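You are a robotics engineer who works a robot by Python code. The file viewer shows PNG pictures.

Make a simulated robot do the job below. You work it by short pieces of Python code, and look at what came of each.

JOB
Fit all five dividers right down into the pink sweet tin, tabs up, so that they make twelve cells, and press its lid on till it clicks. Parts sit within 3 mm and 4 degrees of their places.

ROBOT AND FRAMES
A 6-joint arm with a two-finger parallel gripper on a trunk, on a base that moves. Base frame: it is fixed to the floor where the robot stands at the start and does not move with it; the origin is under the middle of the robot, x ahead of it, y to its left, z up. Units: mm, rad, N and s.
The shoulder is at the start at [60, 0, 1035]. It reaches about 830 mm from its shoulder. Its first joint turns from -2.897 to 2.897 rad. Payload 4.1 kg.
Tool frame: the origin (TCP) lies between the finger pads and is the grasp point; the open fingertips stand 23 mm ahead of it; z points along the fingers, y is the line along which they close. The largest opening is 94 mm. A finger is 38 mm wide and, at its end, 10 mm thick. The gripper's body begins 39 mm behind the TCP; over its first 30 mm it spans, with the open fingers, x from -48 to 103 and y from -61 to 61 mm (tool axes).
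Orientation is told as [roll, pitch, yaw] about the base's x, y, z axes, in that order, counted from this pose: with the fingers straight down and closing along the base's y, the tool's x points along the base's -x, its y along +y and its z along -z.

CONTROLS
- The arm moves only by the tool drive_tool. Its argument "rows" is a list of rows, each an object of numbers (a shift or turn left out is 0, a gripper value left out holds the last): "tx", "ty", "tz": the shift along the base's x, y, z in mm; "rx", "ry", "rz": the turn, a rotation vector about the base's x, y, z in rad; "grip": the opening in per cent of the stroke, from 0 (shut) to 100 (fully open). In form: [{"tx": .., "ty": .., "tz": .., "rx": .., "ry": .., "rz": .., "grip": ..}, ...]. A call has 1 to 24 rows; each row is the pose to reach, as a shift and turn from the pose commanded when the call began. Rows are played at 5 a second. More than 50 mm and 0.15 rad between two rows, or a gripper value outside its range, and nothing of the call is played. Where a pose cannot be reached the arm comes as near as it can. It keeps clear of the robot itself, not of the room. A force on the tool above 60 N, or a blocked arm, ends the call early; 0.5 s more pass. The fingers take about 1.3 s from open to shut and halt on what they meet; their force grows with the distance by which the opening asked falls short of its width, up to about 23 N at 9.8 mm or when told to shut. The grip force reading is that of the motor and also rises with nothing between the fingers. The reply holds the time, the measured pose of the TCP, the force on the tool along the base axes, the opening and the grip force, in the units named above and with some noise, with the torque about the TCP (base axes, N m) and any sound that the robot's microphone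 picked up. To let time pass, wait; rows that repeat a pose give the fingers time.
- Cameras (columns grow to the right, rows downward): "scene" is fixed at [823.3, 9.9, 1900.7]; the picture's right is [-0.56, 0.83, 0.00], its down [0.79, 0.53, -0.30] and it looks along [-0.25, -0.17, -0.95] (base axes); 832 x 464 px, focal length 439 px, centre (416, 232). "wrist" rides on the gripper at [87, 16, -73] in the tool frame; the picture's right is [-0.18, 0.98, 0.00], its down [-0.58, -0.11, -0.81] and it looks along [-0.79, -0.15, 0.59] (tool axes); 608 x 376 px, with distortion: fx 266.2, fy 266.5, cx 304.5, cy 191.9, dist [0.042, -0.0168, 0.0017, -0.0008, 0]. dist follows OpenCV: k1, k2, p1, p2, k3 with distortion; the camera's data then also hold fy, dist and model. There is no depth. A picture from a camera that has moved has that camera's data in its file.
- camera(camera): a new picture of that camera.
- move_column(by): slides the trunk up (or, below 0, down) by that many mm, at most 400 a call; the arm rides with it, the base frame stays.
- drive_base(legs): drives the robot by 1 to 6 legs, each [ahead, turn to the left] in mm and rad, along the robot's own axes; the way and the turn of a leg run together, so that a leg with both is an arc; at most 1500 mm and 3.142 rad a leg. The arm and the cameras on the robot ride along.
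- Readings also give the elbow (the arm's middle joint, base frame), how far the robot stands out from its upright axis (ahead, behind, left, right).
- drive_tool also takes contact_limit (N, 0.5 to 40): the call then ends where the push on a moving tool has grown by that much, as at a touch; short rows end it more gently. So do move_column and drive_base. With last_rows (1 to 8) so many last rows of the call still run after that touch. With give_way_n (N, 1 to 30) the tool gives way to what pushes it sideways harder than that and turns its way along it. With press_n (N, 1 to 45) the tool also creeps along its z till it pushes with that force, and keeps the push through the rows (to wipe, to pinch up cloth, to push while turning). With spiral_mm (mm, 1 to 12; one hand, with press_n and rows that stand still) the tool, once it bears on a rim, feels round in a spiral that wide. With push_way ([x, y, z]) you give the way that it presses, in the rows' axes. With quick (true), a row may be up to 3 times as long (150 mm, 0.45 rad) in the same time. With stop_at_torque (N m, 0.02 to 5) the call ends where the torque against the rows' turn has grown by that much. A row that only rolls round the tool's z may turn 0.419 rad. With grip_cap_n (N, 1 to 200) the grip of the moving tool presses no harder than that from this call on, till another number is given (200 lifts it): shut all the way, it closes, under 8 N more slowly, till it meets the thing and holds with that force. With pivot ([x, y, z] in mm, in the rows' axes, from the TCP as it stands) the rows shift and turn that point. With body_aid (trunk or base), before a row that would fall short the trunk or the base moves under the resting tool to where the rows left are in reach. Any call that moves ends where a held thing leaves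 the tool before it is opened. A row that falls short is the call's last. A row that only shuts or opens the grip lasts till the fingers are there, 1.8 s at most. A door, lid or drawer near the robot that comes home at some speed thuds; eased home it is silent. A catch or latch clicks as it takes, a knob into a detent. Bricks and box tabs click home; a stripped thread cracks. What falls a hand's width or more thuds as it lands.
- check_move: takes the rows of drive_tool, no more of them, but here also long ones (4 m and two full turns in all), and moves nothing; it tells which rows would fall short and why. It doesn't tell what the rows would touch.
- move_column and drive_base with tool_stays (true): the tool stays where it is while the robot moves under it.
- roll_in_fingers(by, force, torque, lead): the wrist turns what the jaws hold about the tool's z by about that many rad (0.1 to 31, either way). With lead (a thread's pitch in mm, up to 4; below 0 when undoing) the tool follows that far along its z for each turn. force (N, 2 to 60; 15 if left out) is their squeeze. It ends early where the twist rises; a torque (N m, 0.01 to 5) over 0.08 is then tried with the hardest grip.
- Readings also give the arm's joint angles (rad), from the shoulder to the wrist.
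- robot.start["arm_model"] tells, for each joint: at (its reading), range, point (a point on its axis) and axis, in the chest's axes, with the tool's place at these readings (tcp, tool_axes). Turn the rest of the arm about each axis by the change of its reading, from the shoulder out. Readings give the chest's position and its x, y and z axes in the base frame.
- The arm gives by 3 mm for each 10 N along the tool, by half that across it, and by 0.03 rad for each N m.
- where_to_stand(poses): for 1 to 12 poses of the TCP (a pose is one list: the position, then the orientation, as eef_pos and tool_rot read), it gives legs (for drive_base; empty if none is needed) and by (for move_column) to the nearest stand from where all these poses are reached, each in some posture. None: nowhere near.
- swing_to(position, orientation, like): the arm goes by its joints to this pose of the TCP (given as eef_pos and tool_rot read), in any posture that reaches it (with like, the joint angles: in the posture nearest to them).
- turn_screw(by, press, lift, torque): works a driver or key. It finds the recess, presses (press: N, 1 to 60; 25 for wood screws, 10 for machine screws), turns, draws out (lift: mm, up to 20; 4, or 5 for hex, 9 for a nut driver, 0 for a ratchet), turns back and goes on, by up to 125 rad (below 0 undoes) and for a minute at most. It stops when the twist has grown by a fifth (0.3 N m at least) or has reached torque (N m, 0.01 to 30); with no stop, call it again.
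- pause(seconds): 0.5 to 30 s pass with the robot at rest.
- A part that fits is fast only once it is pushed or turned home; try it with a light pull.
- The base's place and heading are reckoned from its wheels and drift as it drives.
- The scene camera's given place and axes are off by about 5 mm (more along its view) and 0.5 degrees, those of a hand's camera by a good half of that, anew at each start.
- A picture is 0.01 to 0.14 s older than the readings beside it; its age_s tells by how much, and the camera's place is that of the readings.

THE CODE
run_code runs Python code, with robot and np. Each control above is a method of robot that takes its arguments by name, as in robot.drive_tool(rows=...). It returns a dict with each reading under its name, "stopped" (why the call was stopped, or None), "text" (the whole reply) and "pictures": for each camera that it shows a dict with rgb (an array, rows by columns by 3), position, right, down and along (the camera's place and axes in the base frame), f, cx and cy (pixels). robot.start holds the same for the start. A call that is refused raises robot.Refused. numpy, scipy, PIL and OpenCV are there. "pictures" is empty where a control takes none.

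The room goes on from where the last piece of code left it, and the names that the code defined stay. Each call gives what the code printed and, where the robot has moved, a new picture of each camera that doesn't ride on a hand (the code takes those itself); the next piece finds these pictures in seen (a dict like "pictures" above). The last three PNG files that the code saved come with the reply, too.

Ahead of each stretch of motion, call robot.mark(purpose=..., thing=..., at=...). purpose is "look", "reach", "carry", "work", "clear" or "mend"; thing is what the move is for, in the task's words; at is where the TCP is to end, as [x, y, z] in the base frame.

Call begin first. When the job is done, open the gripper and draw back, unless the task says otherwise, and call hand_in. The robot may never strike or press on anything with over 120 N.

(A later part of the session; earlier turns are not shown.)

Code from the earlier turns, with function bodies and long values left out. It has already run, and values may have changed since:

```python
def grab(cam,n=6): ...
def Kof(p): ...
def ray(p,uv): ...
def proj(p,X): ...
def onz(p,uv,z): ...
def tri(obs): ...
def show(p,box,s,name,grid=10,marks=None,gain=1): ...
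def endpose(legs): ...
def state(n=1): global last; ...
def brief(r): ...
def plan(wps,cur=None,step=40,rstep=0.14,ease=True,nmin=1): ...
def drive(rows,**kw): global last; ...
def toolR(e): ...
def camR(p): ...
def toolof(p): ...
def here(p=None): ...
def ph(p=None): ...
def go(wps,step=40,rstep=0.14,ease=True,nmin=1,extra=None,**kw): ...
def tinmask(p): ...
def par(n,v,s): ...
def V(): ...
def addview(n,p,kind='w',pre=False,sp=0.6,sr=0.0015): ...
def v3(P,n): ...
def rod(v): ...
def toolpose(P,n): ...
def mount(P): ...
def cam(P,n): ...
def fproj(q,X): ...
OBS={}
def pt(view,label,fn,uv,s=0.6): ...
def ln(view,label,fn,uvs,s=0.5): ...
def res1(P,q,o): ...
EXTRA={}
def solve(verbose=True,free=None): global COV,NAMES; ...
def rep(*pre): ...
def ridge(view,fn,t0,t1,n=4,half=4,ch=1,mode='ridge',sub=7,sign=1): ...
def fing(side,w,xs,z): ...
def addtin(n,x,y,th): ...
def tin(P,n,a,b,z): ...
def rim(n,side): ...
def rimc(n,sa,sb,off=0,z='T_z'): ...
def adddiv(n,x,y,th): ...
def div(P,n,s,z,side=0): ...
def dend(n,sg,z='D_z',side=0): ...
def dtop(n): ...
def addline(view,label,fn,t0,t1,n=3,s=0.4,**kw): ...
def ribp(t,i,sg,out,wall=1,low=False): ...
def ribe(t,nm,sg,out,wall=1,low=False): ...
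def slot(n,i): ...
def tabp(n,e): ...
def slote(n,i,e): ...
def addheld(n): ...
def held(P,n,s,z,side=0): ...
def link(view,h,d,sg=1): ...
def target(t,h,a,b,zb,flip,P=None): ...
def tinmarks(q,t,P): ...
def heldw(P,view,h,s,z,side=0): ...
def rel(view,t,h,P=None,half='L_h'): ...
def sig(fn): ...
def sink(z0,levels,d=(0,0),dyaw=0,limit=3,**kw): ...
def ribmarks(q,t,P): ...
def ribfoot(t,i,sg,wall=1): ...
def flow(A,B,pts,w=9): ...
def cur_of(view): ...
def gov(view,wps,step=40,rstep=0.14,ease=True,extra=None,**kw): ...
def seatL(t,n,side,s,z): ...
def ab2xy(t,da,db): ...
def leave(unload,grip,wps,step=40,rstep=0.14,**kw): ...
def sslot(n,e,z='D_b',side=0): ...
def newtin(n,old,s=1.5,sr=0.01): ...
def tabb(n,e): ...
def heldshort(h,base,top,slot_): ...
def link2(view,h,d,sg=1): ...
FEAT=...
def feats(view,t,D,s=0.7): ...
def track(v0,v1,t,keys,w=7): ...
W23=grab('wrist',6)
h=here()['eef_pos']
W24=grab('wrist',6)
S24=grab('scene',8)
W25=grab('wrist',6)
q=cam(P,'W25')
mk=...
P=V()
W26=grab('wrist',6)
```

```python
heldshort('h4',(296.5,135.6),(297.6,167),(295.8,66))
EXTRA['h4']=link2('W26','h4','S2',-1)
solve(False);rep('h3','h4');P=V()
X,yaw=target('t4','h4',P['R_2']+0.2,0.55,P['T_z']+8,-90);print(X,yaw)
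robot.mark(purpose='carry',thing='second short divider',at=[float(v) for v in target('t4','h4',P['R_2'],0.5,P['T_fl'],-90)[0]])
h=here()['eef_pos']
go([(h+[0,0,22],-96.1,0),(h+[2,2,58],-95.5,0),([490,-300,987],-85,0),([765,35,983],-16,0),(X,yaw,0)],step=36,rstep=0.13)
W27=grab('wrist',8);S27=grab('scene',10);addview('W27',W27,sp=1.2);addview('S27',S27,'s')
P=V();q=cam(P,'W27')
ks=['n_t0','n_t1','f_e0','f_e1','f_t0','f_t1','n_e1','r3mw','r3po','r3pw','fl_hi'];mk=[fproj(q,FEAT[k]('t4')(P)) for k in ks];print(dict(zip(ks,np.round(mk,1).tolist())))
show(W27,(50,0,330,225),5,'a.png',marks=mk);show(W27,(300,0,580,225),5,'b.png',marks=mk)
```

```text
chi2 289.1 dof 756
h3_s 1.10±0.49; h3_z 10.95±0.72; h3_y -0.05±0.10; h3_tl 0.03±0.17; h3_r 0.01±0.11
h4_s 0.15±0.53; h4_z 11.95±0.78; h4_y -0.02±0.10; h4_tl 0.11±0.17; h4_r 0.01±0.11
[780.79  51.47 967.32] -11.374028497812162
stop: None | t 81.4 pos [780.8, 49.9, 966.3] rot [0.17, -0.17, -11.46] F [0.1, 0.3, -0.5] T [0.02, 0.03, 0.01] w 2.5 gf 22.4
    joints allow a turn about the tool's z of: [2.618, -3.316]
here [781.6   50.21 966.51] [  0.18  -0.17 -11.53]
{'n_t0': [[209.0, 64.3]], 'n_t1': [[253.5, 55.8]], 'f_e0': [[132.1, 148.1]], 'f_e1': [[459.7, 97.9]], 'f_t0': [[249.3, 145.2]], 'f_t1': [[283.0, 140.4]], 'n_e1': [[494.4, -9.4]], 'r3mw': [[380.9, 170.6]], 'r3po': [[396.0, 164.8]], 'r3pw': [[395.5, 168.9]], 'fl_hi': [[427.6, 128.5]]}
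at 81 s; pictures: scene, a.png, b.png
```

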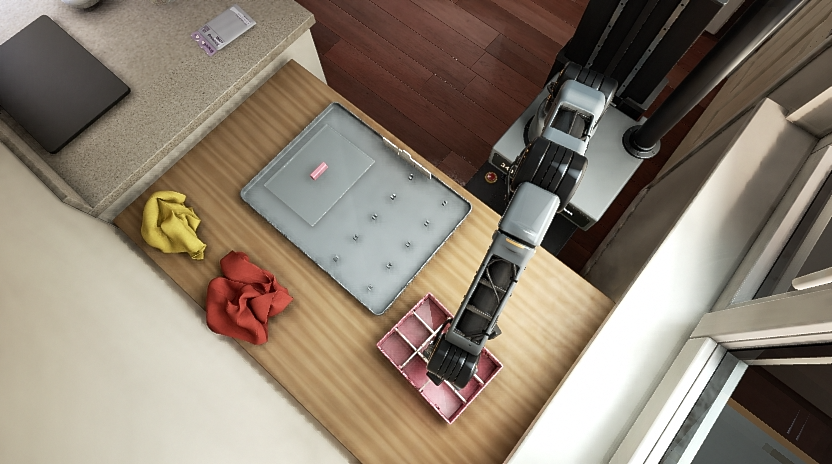

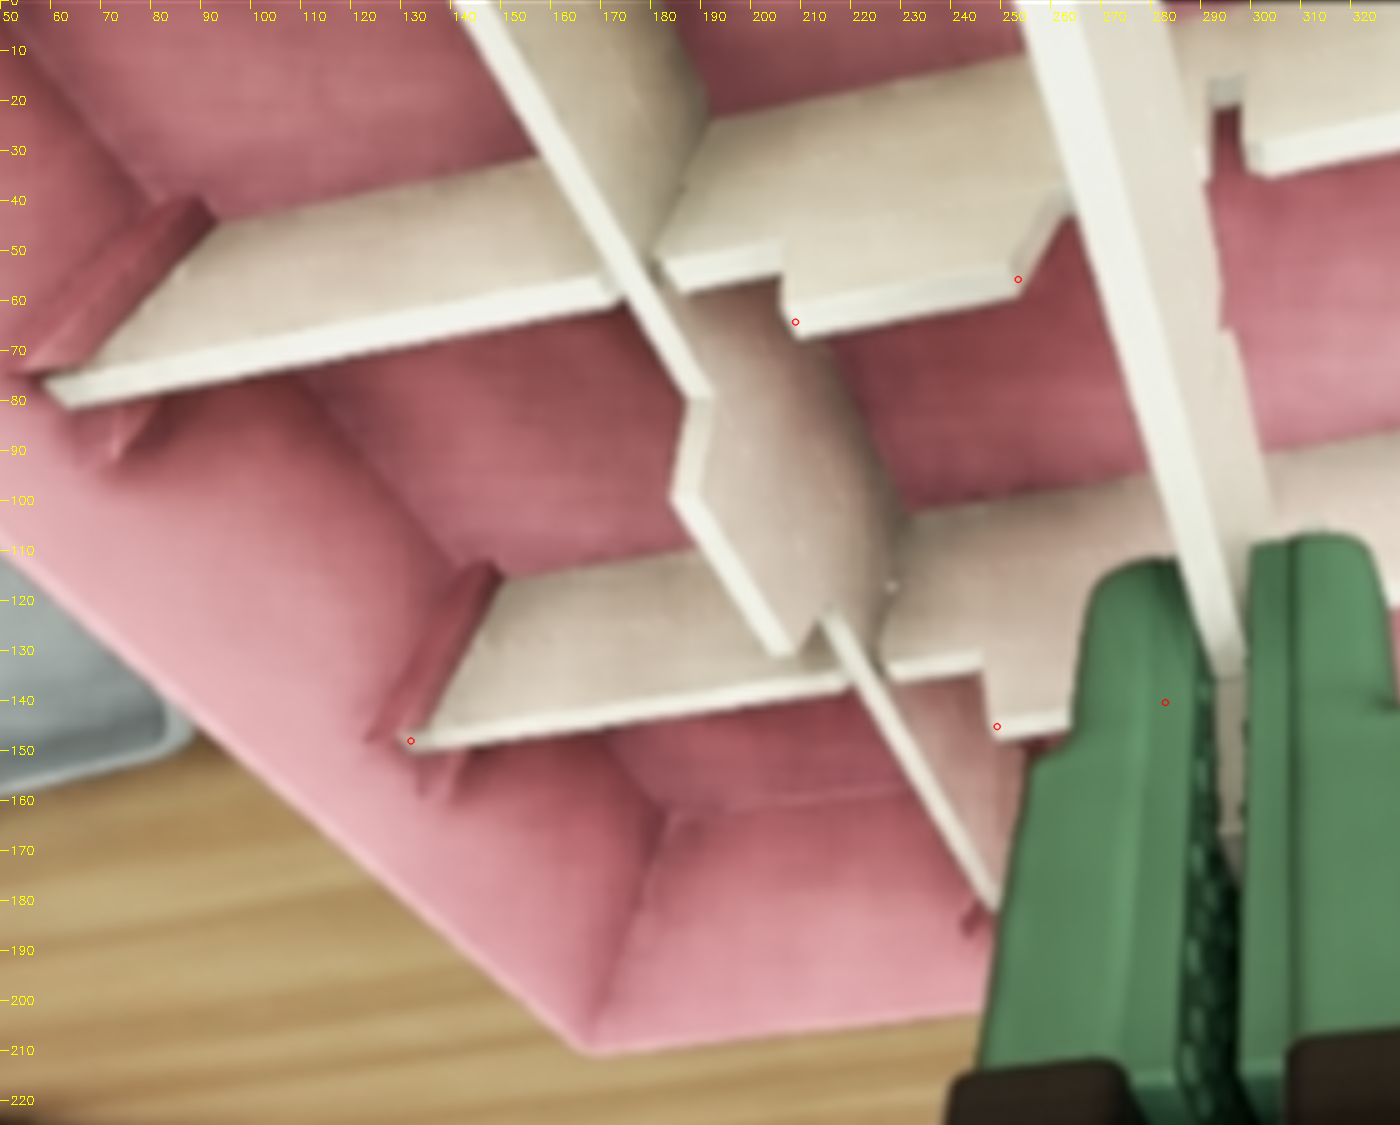

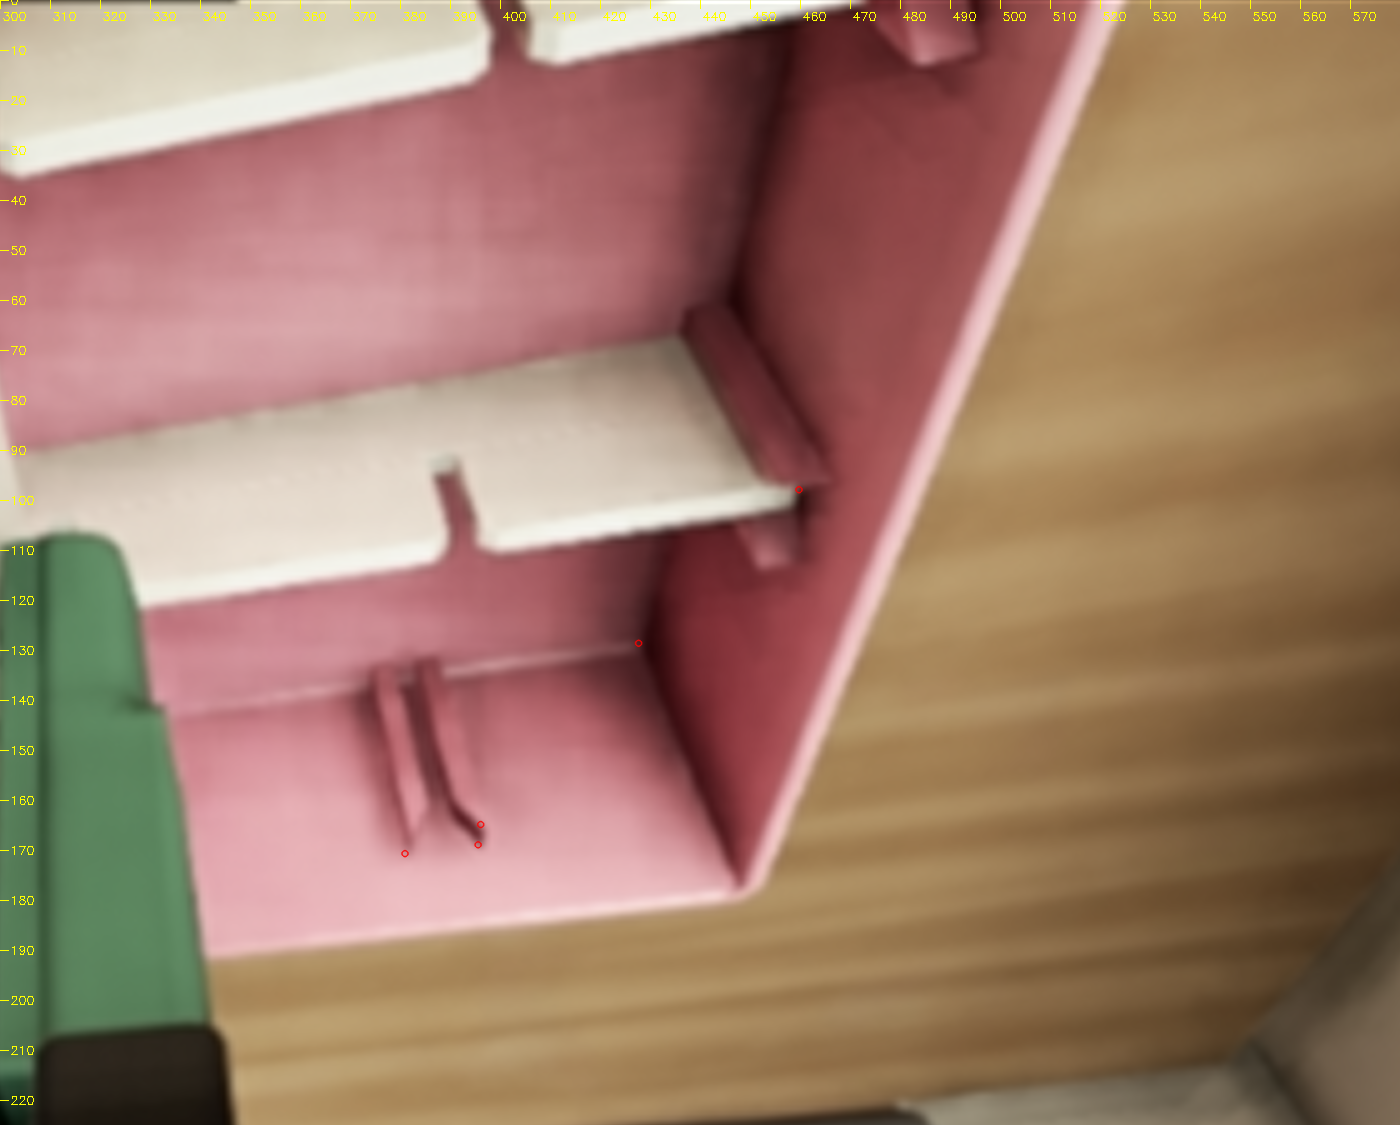

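```python
feats('W27','t4',dict(n_e0=(61,79.3),n_t0=(208.3,65),n_t1=(253,56.3),f_e0=(131.3,148.8),f_t0=(249,146),f_e1=(459.3,99),r3po=(396.7,165),r3pw=(396.3,169),r3mw=(381.7,170.3),fl_hi=(427,129)))
solve(False)
addline('W27','far',rim('t4','far'),0.65,0.97,n=3,half=2.5);addline('W27','far2',rim('t4','far'),0.04,0.26,n=2,half=2.5);addline('W27','lo',rim('t4','lo'),0.42,0.95,n=4,half=2.5);addline('W27','hi',rim('t4','hi'),0.45,0.96,n=3,half=2.5)
solve(False);r=rel('W27','t4','h4',half='S_h');print(r,V()['R_2']);print(rel('W22','t3','h3',half='S_h')[1],rel('W23','t4','h3',half='S_h')[1],V()['R_1'])
P=V();q=cam(P,'S27');e=fproj(q,heldw(P,'W27','h4',P['S_h'],P['D_z']))[0]
show(q,(int(e[0])-12,int(e[1])-20,int(e[0])+20,int(e[1])+12),28,'c.png',marks=[e]+tinmarks(q,'t4',P),gain=0.9)
```

```text
chi2 296.6 dof 776
chi2 314.1 dof 788
[[ 20.74 -77.55 921.61]
 [ 20.57   2.01 921.74]
 [ 20.4   81.57 921.86]] 21.81949577700217
[-40.2    0.26 915.14] [-39.9    0.59 865.67] -40.03508661487246
at 81 s; pictures: c.png
```

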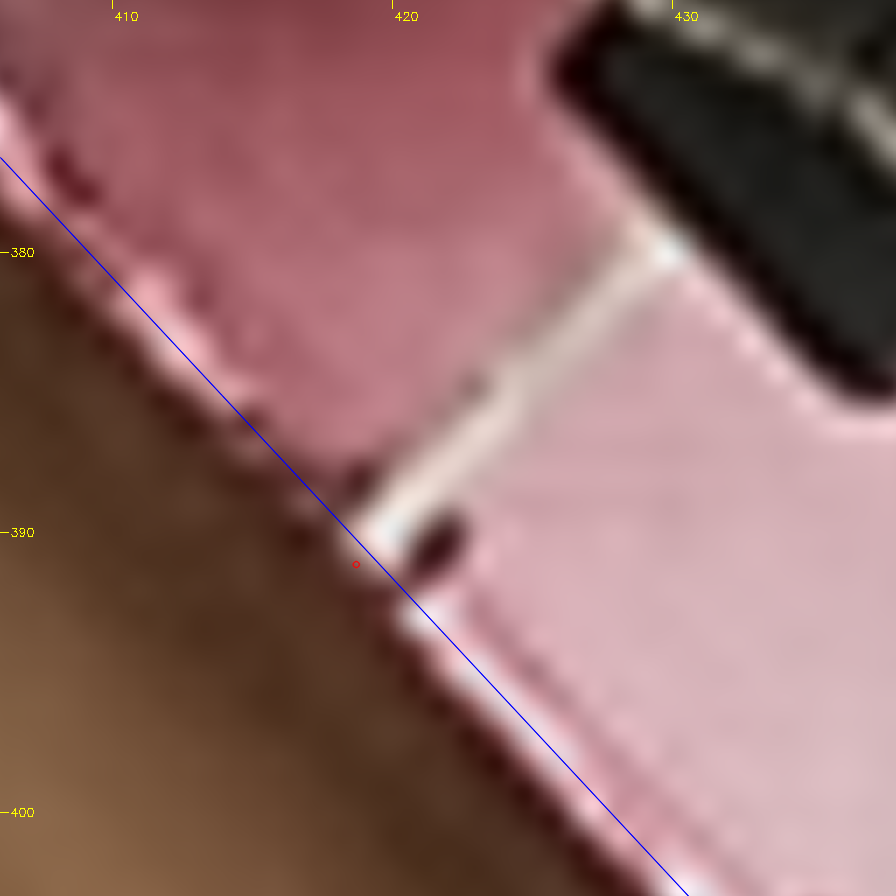

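```python
def refit(v0,v1,t,h,lines):
    W=grab('wrist',6);addview(v1,W,sp=1.2)
    D=track(v0,v1,t,[k for (v,k) in OBS if v==v0 and k in FEAT and k!='fl_hi'],w=5)
    feats(v1,t,D);solve(False,free=lambda n:n.startswith(v1+'_'))
    for i,(side,a,b) in enumerate(lines): addline(v1,side+str(i),rim(t,side),a,b,n=3,half=2.5)
    solve(False,free=lambda n:n.startswith(v1+'_'))
    r=rel(v1,t,h,half='S_h');print(len(D),r);return r,W
d=ab2xy('t4',1.3,-1.1)
drive([dict(tx=d[0],ty=d[1],tz=-1.5),dict(tx=d[0],ty=d[1],tz=-3.)],contact_limit=4);ph()
r,W28=refit('W27','W28','t4','h4',(('far',.65,.97),('far',.04,.26),('lo',.45,.95),('hi',.45,.96)))
```

```text
stop: None | t 82.2 pos [780.9, 52.0, 963.8] rot [0.17, -0.17, -11.57] F [0.2, -0.1, 0.0] T [-0.01, -0.01, 0.01] w 2.5 gf 22.9
    joints allow a turn about the tool's z of: [2.618, -3.316]
here [780.39  51.09 963.14] [  0.12  -0.11 -11.58]
chi2 271.6 dof 806
chi2 279.2 dof 818
9 [[ 22.15 -78.75 918.61]
 [ 21.85   0.81 918.68]
 [ 21.54  80.37 918.75]]
at 82 s; pictures: scene
```

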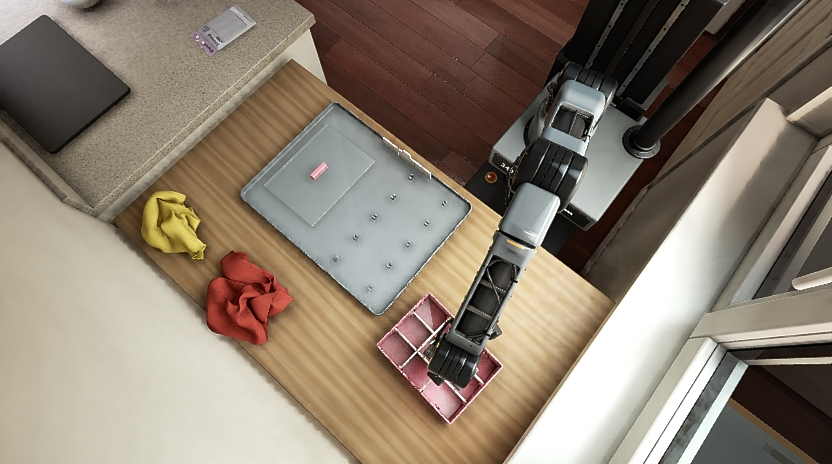

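```python
LEV=[917.3,916,914.5,912.5,910,907,904,901,898,895,892,888,884,880,876,872,869]
r=sink(918.7,LEV,limit=5)
if here()['eef_pos'][2]<917:
    robot.mark(purpose='work',thing='second short divider',at=[781,51,909])
    r=drive([dict(tz=0.)]*7,press_n=16);ph()
W29=grab('wrist',6)
show(W29,(0,0,608,250),2.4,'a.png',grid=20)
```

```text
stop: stopped in row 6: the force on the tool changed by as much as was asked; the commanded pose now lies on the row's line, as far along as the tool got | t 83.9 pos [780.8, 53.0, 960.5] rot [0.17, -0.17, -11.57] F [0.6, 0.4, 0.5] T [0.01, -0.01, 0.0] w 2.5 gf 23.1
    joints allow a turn about the tool's z of: [2.618, -3.316]
    stopped in row 6: the force on the tool changed by as much as was asked; the commanded pose now lies on the row's line, as far along as the tool got
here [780.01  52.76 959.41] [  0.03  -0.08 -11.6 ]
at 84 s; pictures: scene, a.png
```

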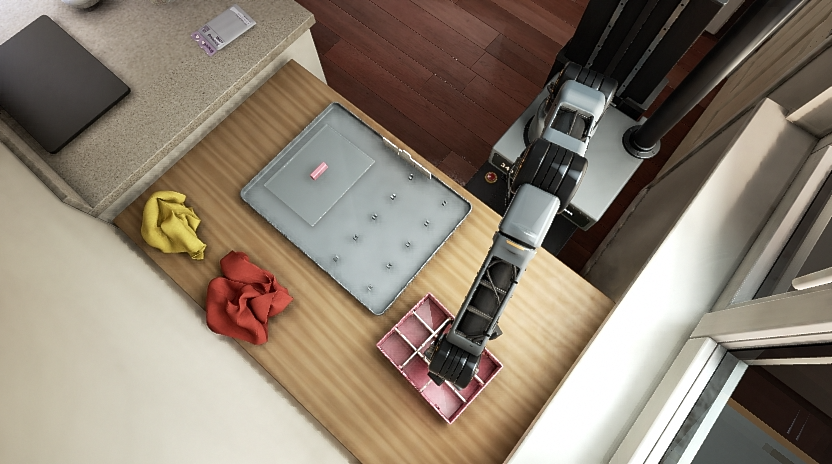

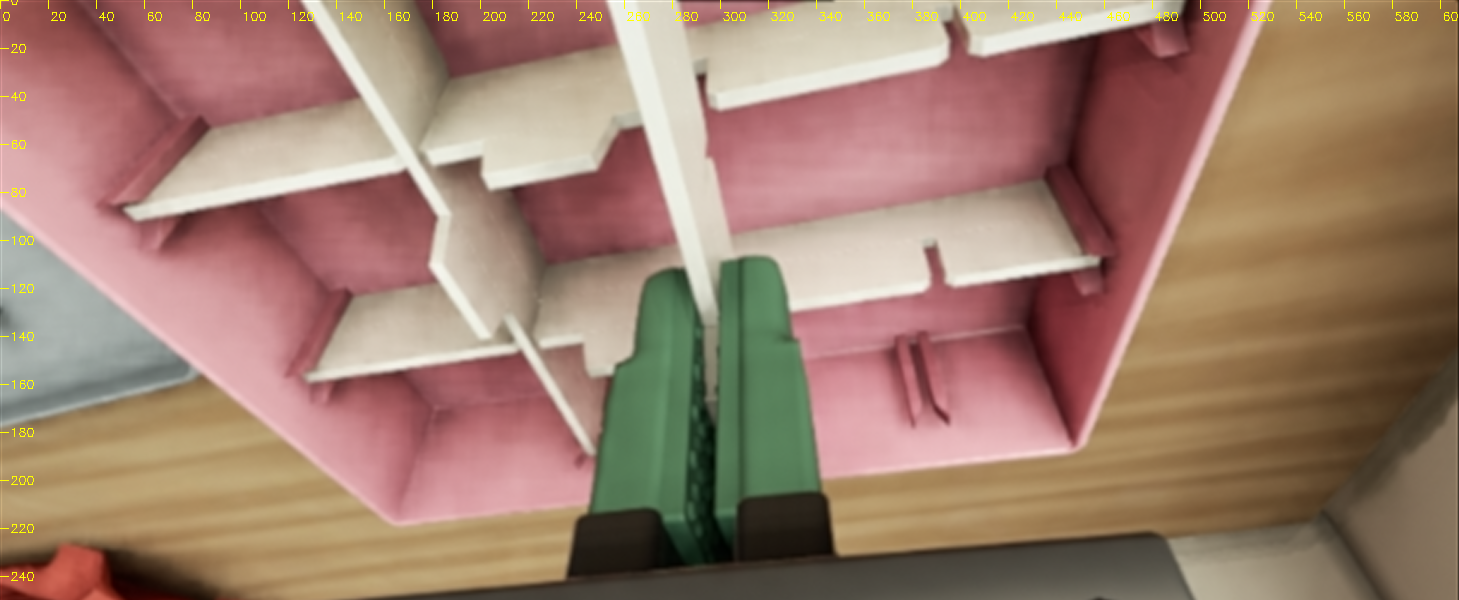

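```python
r,W30=refit('W28','W30','t4','h4',(('far',.65,.97),('far',.04,.26),('lo',.48,.95),('hi',.45,.96)))
show(W30,(240,40,340,200),6,'a.png');show(W27,(240,40,340,200),6,'b.png')
S30=grab('scene',12);addview('S30',S30,'s');P=V();q=cam(P,'S30');e=fproj(q,heldw(P,'W30','h4',P['S_h'],P['D_z']))[0]
show(q,(int(e[0])-12,int(e[1])-20,int(e[0])+20,int(e[1])+12),28,'c.png',marks=[e]+tinmarks(q,'t4',P),gain=0.9)
```

```text
chi2 292.4 dof 836
chi2 300.7 dof 848
9 [[ 23.12 -78.88 915.21]
 [ 22.78   0.68 915.29]
 [ 22.44  80.25 915.37]]
at 84 s; pictures: a.png, b.png, c.png
```

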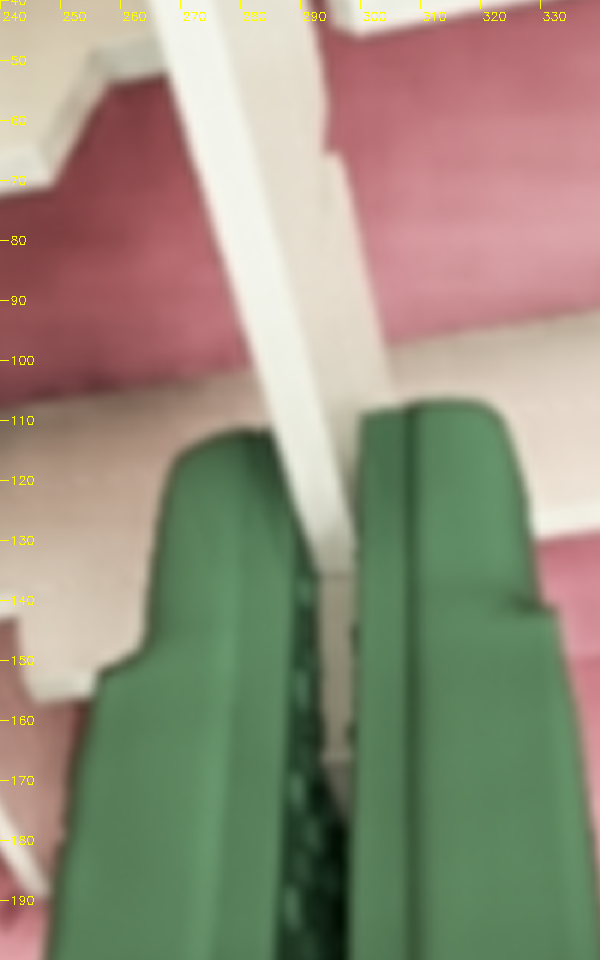

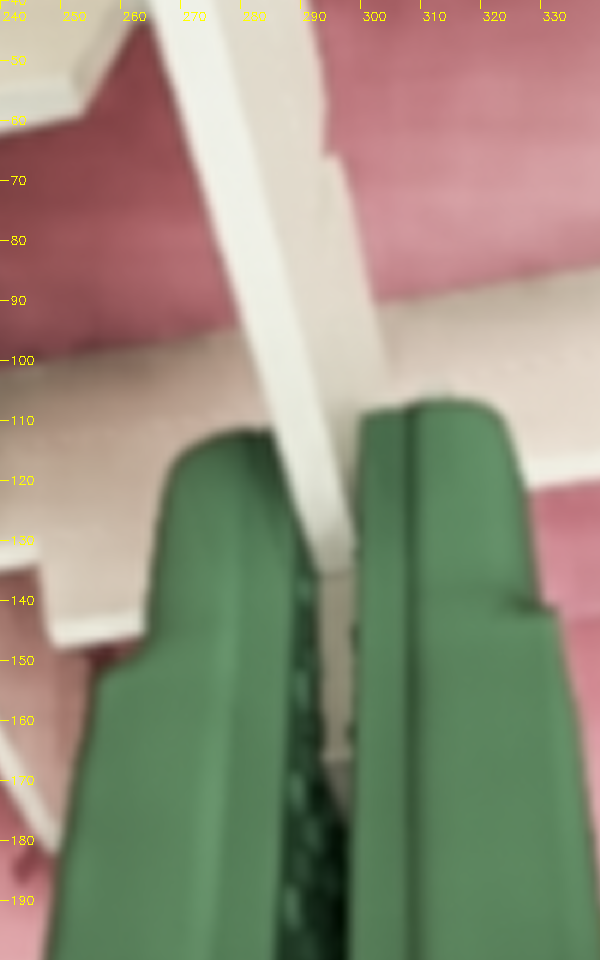

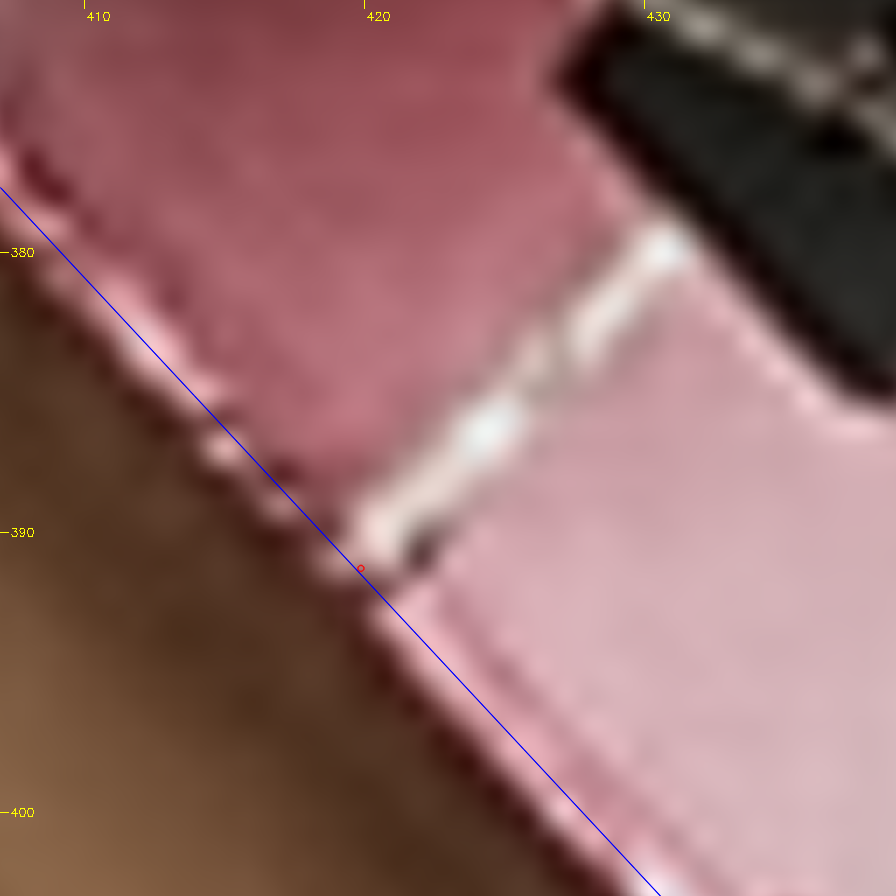

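```python
robot.mark(purpose='mend',thing='second short divider',at=[781,52,958])
d=ab2xy('t4',-0.6,0)
r=drive([dict(tx=d[0],ty=d[1],tz=-1.5)]*3);ph()
```

```text
stop: None | t 84.5 pos [780.6, 52.5, 960.5] rot [0.17, -0.17, -11.75] F [2.2, 0.5, 2.4] T [0.04, 0.06, -0.03] w 2.5 gf 23.0
    mean force: [2.2, 0.18, 2.47]
    joints allow a turn about the tool's z of: [2.618, -3.316]
here [779.77  52.34 959.36] [  0.12   0.   -11.7 ]
at 85 s; pictures: scene
```

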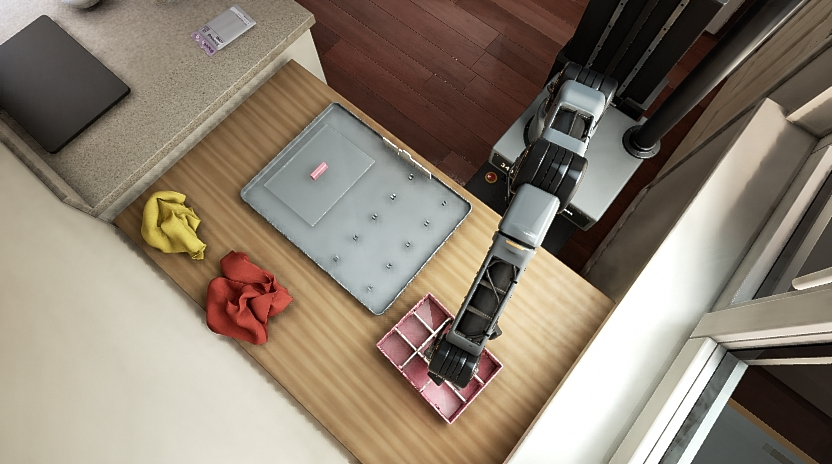

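```python
robot.mark(purpose='carry',thing='second short divider',at=[781,52,909])
LEV=[916.2,915.3,914.3,912.5,910,907,904,901,898,895,892,888,884,880,876,872,869]
r=sink(914.0,LEV,d=ab2xy('t4',0,0.8),limit=5)
if here()['eef_pos'][2]<917:
    robot.mark(purpose='work',thing='second short divider',at=[781,51,909])
    r=drive([dict(tz=0.)]*7,press_n=16);ph()
W31=grab('wrist',6)
show(W31,(0,0,608,250),2.4,'a.png',grid=20)
```

```text
stop: None | t 88.3 pos [780.4, 53.0, 911.8] rot [0.11, -0.06, -11.46] F [0.0, -1.7, -0.7] T [-0.03, 0.0, 0.03] w 2.5 gf 23.1
    joints allow a turn about the tool's z of: [2.618, -3.316]
here [780.81  51.2  911.66] [  0.15  -0.13 -11.59]
stop: None | t 89.9 pos [780.2, 52.7, 910.0] rot [0.23, -0.17, -11.46] F [-0.8, -1.9, 16.3] T [-0.06, 0.19, 0.06] w 2.5 gf 23.1
    mean force: [-0.01, -2.35, 12.48]
    joints allow a turn about the tool's z of: [2.618, -3.316]
here [781.    53.41 909.31] [  0.23  -0.25 -11.56]
at 90 s; pictures: scene, a.png
```

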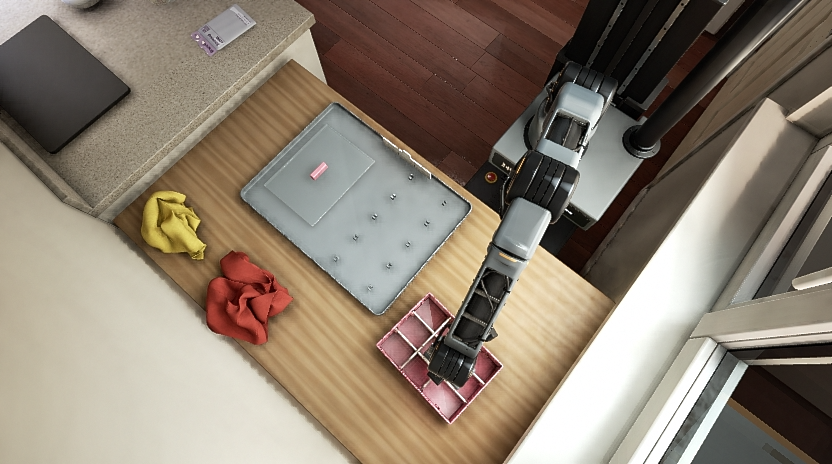

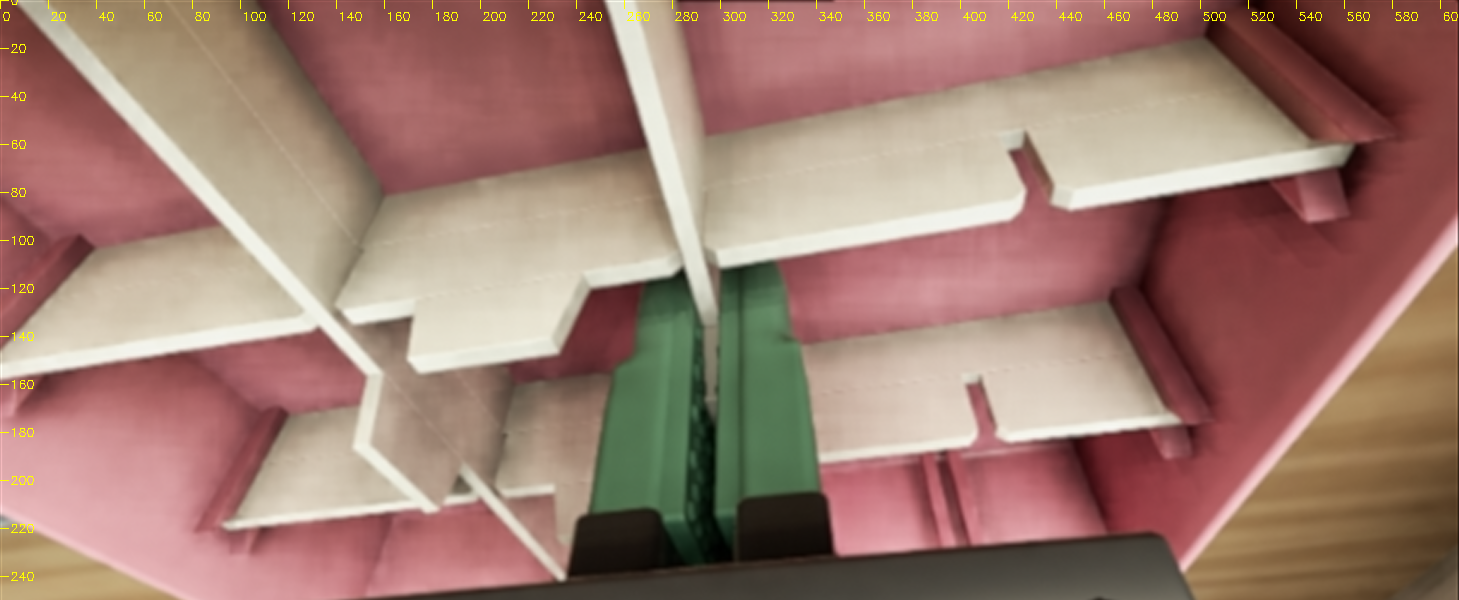

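```python
robot.mark(purpose='clear',thing='second short divider',at=[781,52,958])
h=here()['eef_pos']
leave(7,15,[([h[0],h[1],958],-11.5,15)],step=22)
P=V()
robot.mark(purpose='reach',thing='third short divider',at=[float(P['S1_x']),float(P['S1_y']),908])
go([([757,30,970],-16,20),([428,-288,962],-93,20),([P['S1_x']+1,P['S1_y']-1,947],np.degrees(P['S1_th'])-180,20)])
W32=grab('wrist',6);S32=grab('scene',8);addview('W32',W32,sp=1.0);addview('S32',S32,'s');P=V();q=cam(P,'W32')
mk=[fproj(q,f(P)) for f in (tabp('S1',1),tabp('S1',-1),tabb('S1',1),dend('S1',-1))]
show(W32,(220,0,400,250),4.5,'a.png',marks=mk);print(np.array(mk).reshape(-1,2));show(W32,(300,0,608,250),4.5,'c.png',grid=20,gain=1.2)
show(W31,(80,40,580,235),2.9,'b.png')
```

```text
stop: None | t 91.9 pos [781.1, 52.6, 955.1] rot [0.23, -0.29, -11.52] F [0.4, -0.8, -0.1] T [0.01, 0.02, -0.03] w 14.5 gf 0.0
    joints allow a turn about the tool's z of: [2.618, -3.316]
here [779.71  51.93 956.06] [  0.2   -0.14 -11.47]
stop: None | t 95.4 pos [412.6, -306.5, 947.1] rot [-0.34, 0.34, -96.6] F [0.4, 0.6, 0.4] T [0.0, 0.0, -0.01] w 18.5 gf 0.0
    joints allow a turn about the tool's z of: [2.269, -3.665]
here [ 412.39 -305.92  946.44] [ -0.3    0.36 -96.53]
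[[297.84 104.63]
 [306.5  140.06]
 [297.16  81.19]
 [322.86 193.75]]
at 95 s; pictures: scene, a.png, c.png, b.png
```

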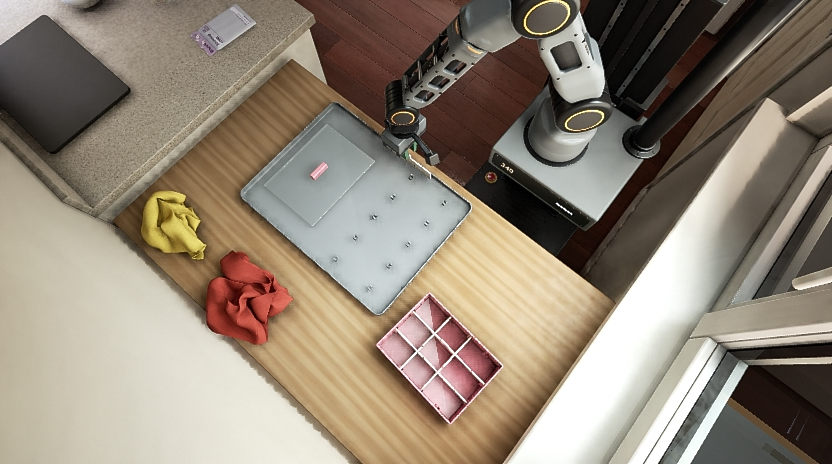

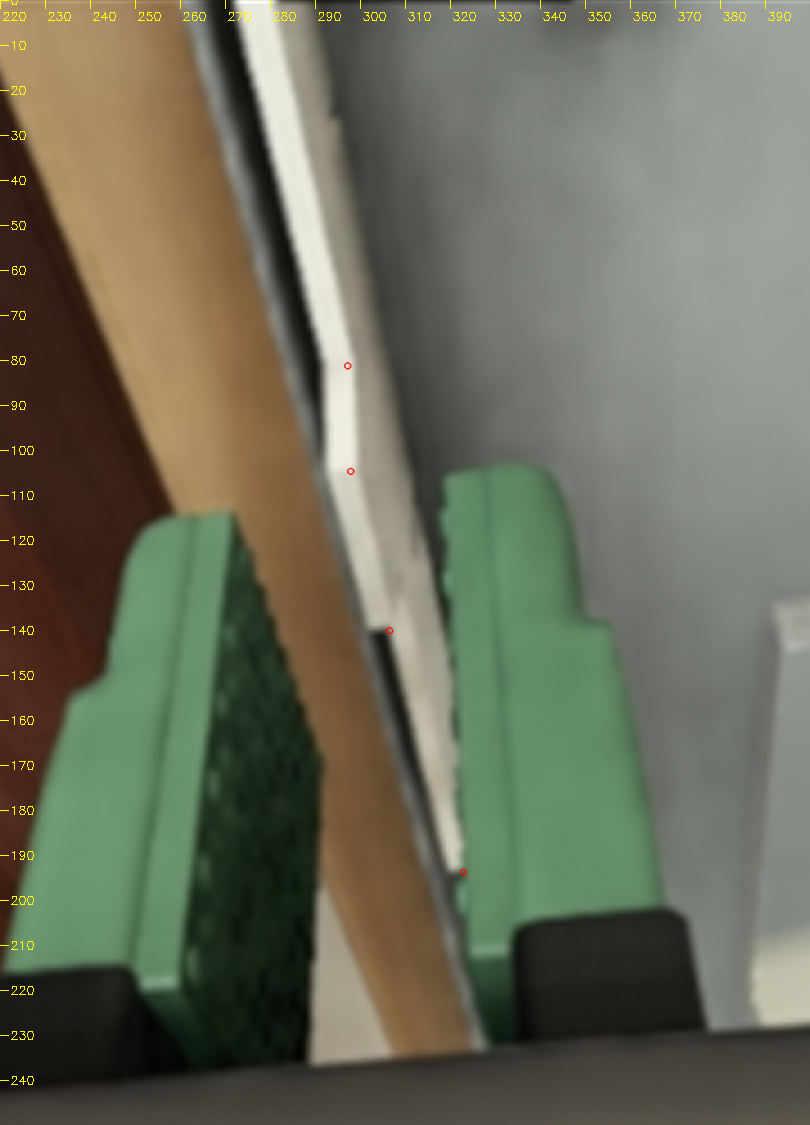

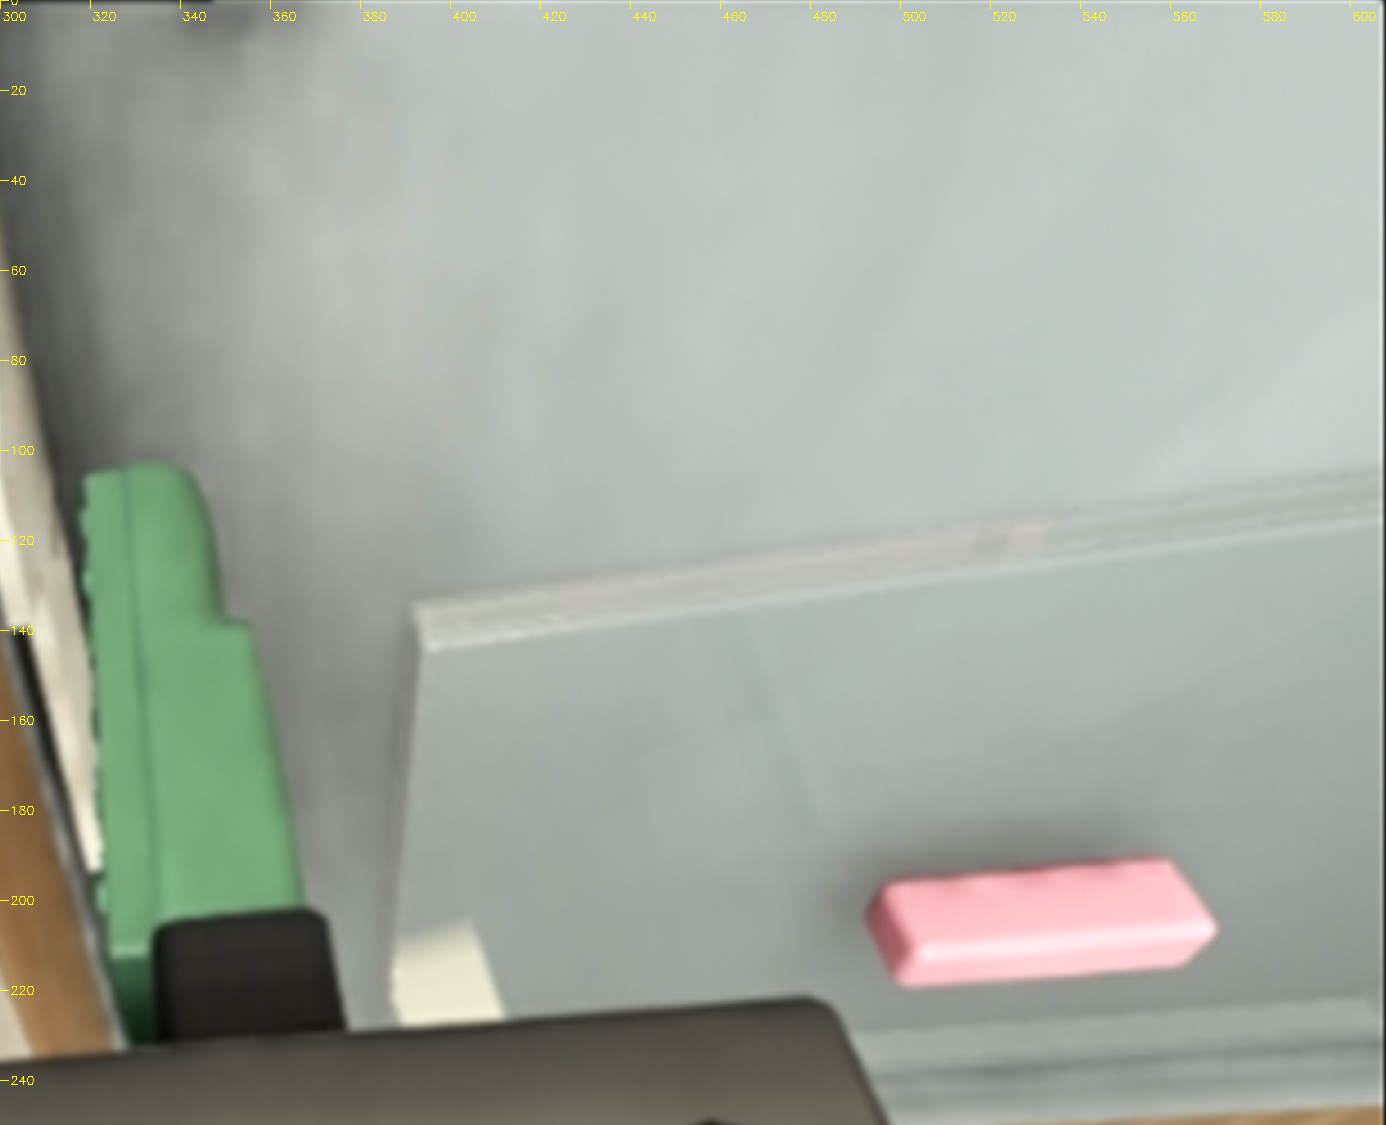

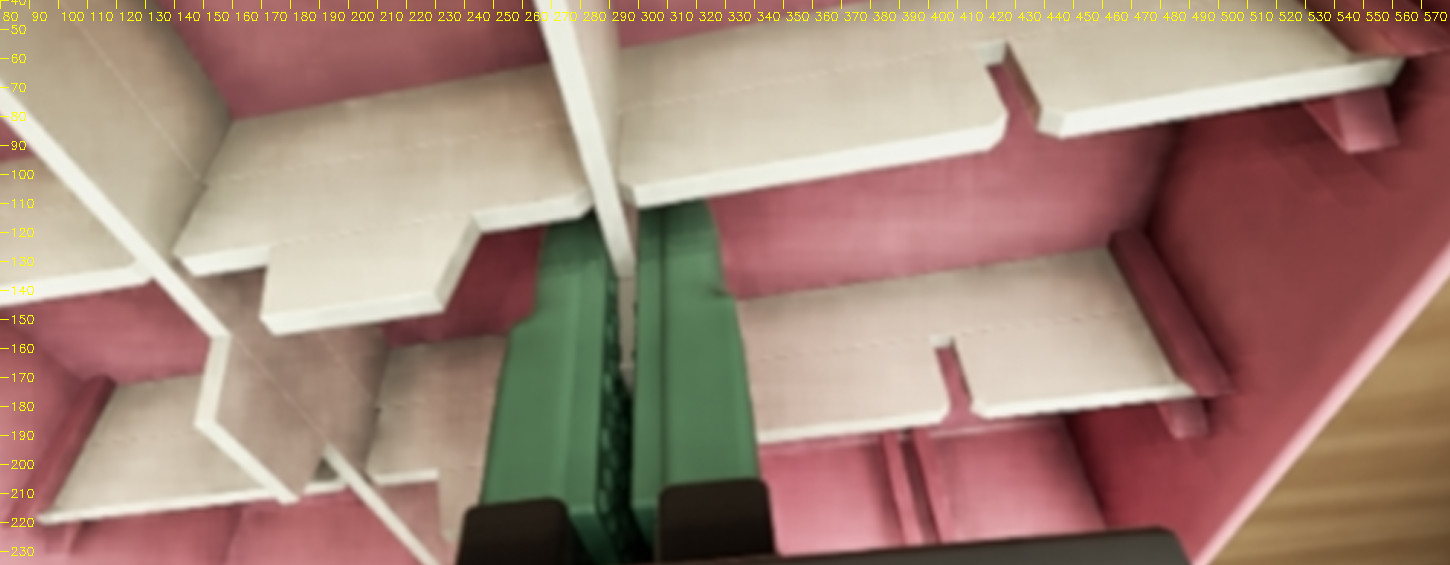

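```python
for l,fn,uv in (('a',tabp('S1',1),(296,104.3)),('b',tabp('S1',-1),(304.3,139.8)),('c',tabb('S1',1),(295.2,80.5)),('d',dend('S1',-1),(321,193.6))): pt('W32',l,fn,uv,0.7)
newtin('t5','t4')
for side in ('lo','far','near','hi'): addline('S32',side,rim('t5',side),0.06,0.94,n=4,half=2.5,s=0.4)
addview('W31',W31,sp=1.2)
feats('W31','t5',dict(n_t0=(172.5,152.3),n_t1=(231.5,144.5),n_e1=(563,63.7),f_e0=(93,219.3),f_e1=(490,174.3)))
solve(False);rep('S1_','W32','t5');P=V();print(cur_of('W32'));print(rel('W31','t5','h4',half='S_h'))
# tray rim: cut the planes of its line in two views
def plane(v,a,b):
    q=cam(P,v);r_=ray(q,[a,b]);n=np.cross(*r_);return n,n@q['position']
n1,d1=plane('W32',(264,5),(316.5,195));n2,d2=plane('W0',(250,112.7),(400,104))
rz=np.linalg.solve(np.array([n1,n2,[0,1,0]]),[d1,d2,-305]);print('tray rim',rz)
zg=max(908.8,rz[2]+23+5);print(zg)
gov('W32',[([P['S1_x'],P['S1_y'],zg],np.degrees(P['S1_th'])-180,20)],step=15,contact_limit=4)
W33=grab('wrist',6);addview('W33',W33,sp=1.0);P=V();q=cam(P,'W33')
mk=[fproj(q,f(P)) for f in (tabp('S1',1),tabp('S1',-1),tabb('S1',1),lambda P:div(P,'S1',P['R_b']-P['K_w'],P['D_b'],1))]
show(W33,(220,40,380,240),5.5,'a.png',marks=mk);print(np.array(mk).reshape(-1,2))
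```

```text
chi2 379.1 dof 882
S1_x 411.72±0.45; S1_y -304.82±0.44; S1_th 83.45±0.22; S1_ln -0.01±0.22
W32_tx 0.63±0.49; W32_rx -0.00±0.08; W32_ty -0.36±0.61; W32_ry -0.00±0.09; W32_tz 0.05±0.70; W32_rz 0.01±0.08
t5_x 776.00±0.43; t5_y 30.43±0.42; t5_th 78.49±0.14
{'eef_pos': array([ 413.02, -306.28,  946.49]), 'tool_rot': array([-0.01,  0.01, -1.68])}
[[ 22.7  -78.95 865.81]
 [ 22.66   0.64 865.98]
 [ 22.63  80.23 866.15]]
tray rim [ 402.21 -305.    873.77]
908.8
stop: None | t 97.3 pos [412.8, -302.4, 911.2] rot [0.06, -0.11, -96.49] F [-0.3, -0.9, 0.9] T [0.01, 0.0, -0.01] w 18.5 gf 0.0
    joints allow a turn about the tool's z of: [2.269, -3.665]
here [ 412.55 -301.47  910.81] [  0.05  -0.15 -96.39]
[[298.33 168.82]
 [307.91 199.76]
 [297.27 138.4 ]
 [296.61  70.86]]
at 97 s; pictures: scene, a.png
```

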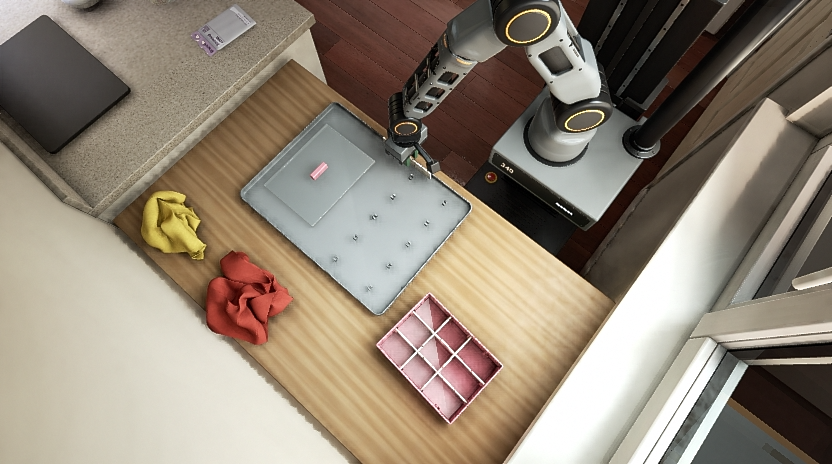

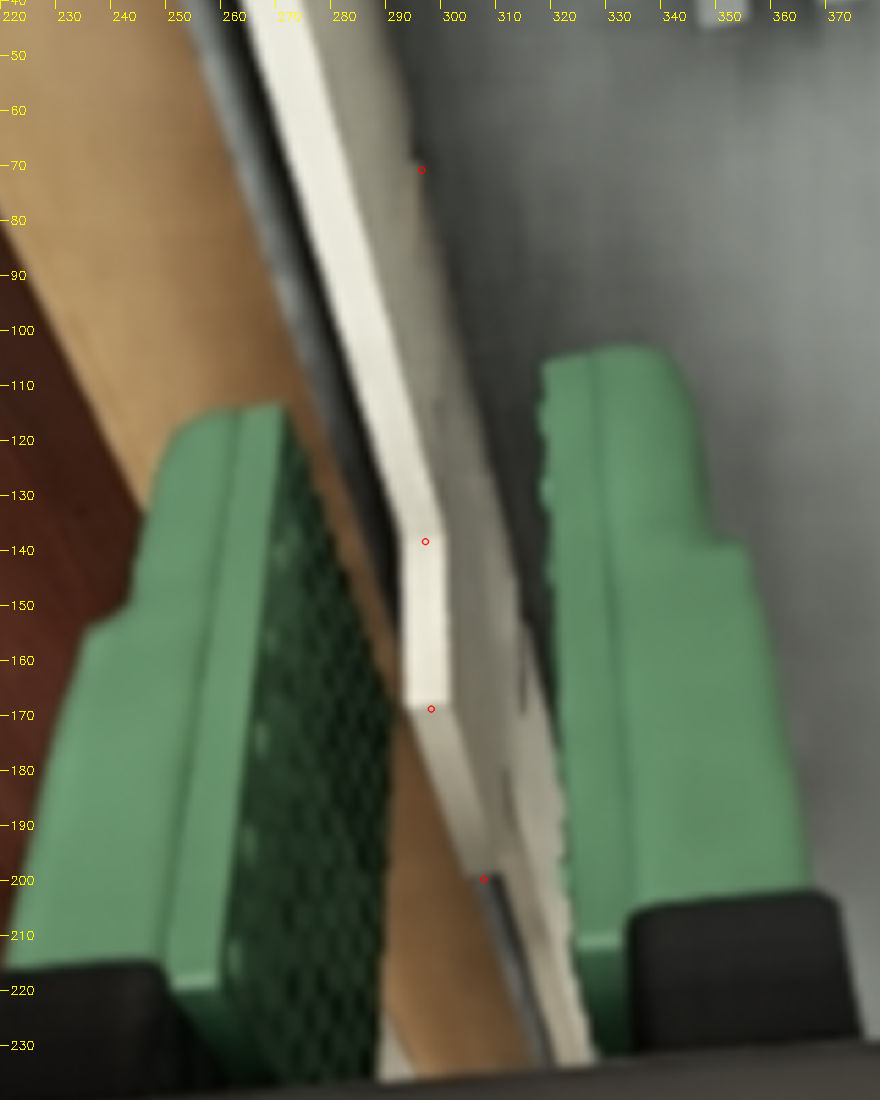

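```python
for l,fn,uv in (('a',tabp('S1',1),(297.8,168)),('b',tabp('S1',-1),(307.5,199)),('c',tabb('S1',1),(296.8,136.8)),('d',lambda P:div(P,'S1',P['R_b']-P['K_w'],P['D_b'],1),(296.7,69))): pt('W33',l,fn,uv,0.7)
solve(False);P=V();print(cur_of('W33'),P['S1_x'],P['S1_y'])
gov('W33',[([P['S1_x'],P['S1_y']+0.5,909],np.degrees(P['S1_th'])-180,20)],ease=False,extra=[dict(grip=0)])
W34=grab('wrist',6);addview('W34',W34,sp=1.0)
show(W34,(240,40,340,200),7,'a.png')
```

```text
chi2 380.4 dof 890
{'eef_pos': array([ 412.47, -302.1 ,  910.76]), 'tool_rot': array([ 0.  , -0.  , -1.68])} 411.7203615756762 -304.7112334323458
stop: None | t 98.4 pos [411.5, -302.9, 907.9] rot [0.06, -0.11, -96.49] F [0.2, 0.4, -0.2] T [0.03, 0.0, -0.03] w 2.4 gf 22.9
    joints allow a turn about the tool's z of: [2.269, -3.665]
here [ 411.49 -304.85  908.24] [  0.03  -0.17 -96.49]
at 98 s; pictures: scene, a.png
```

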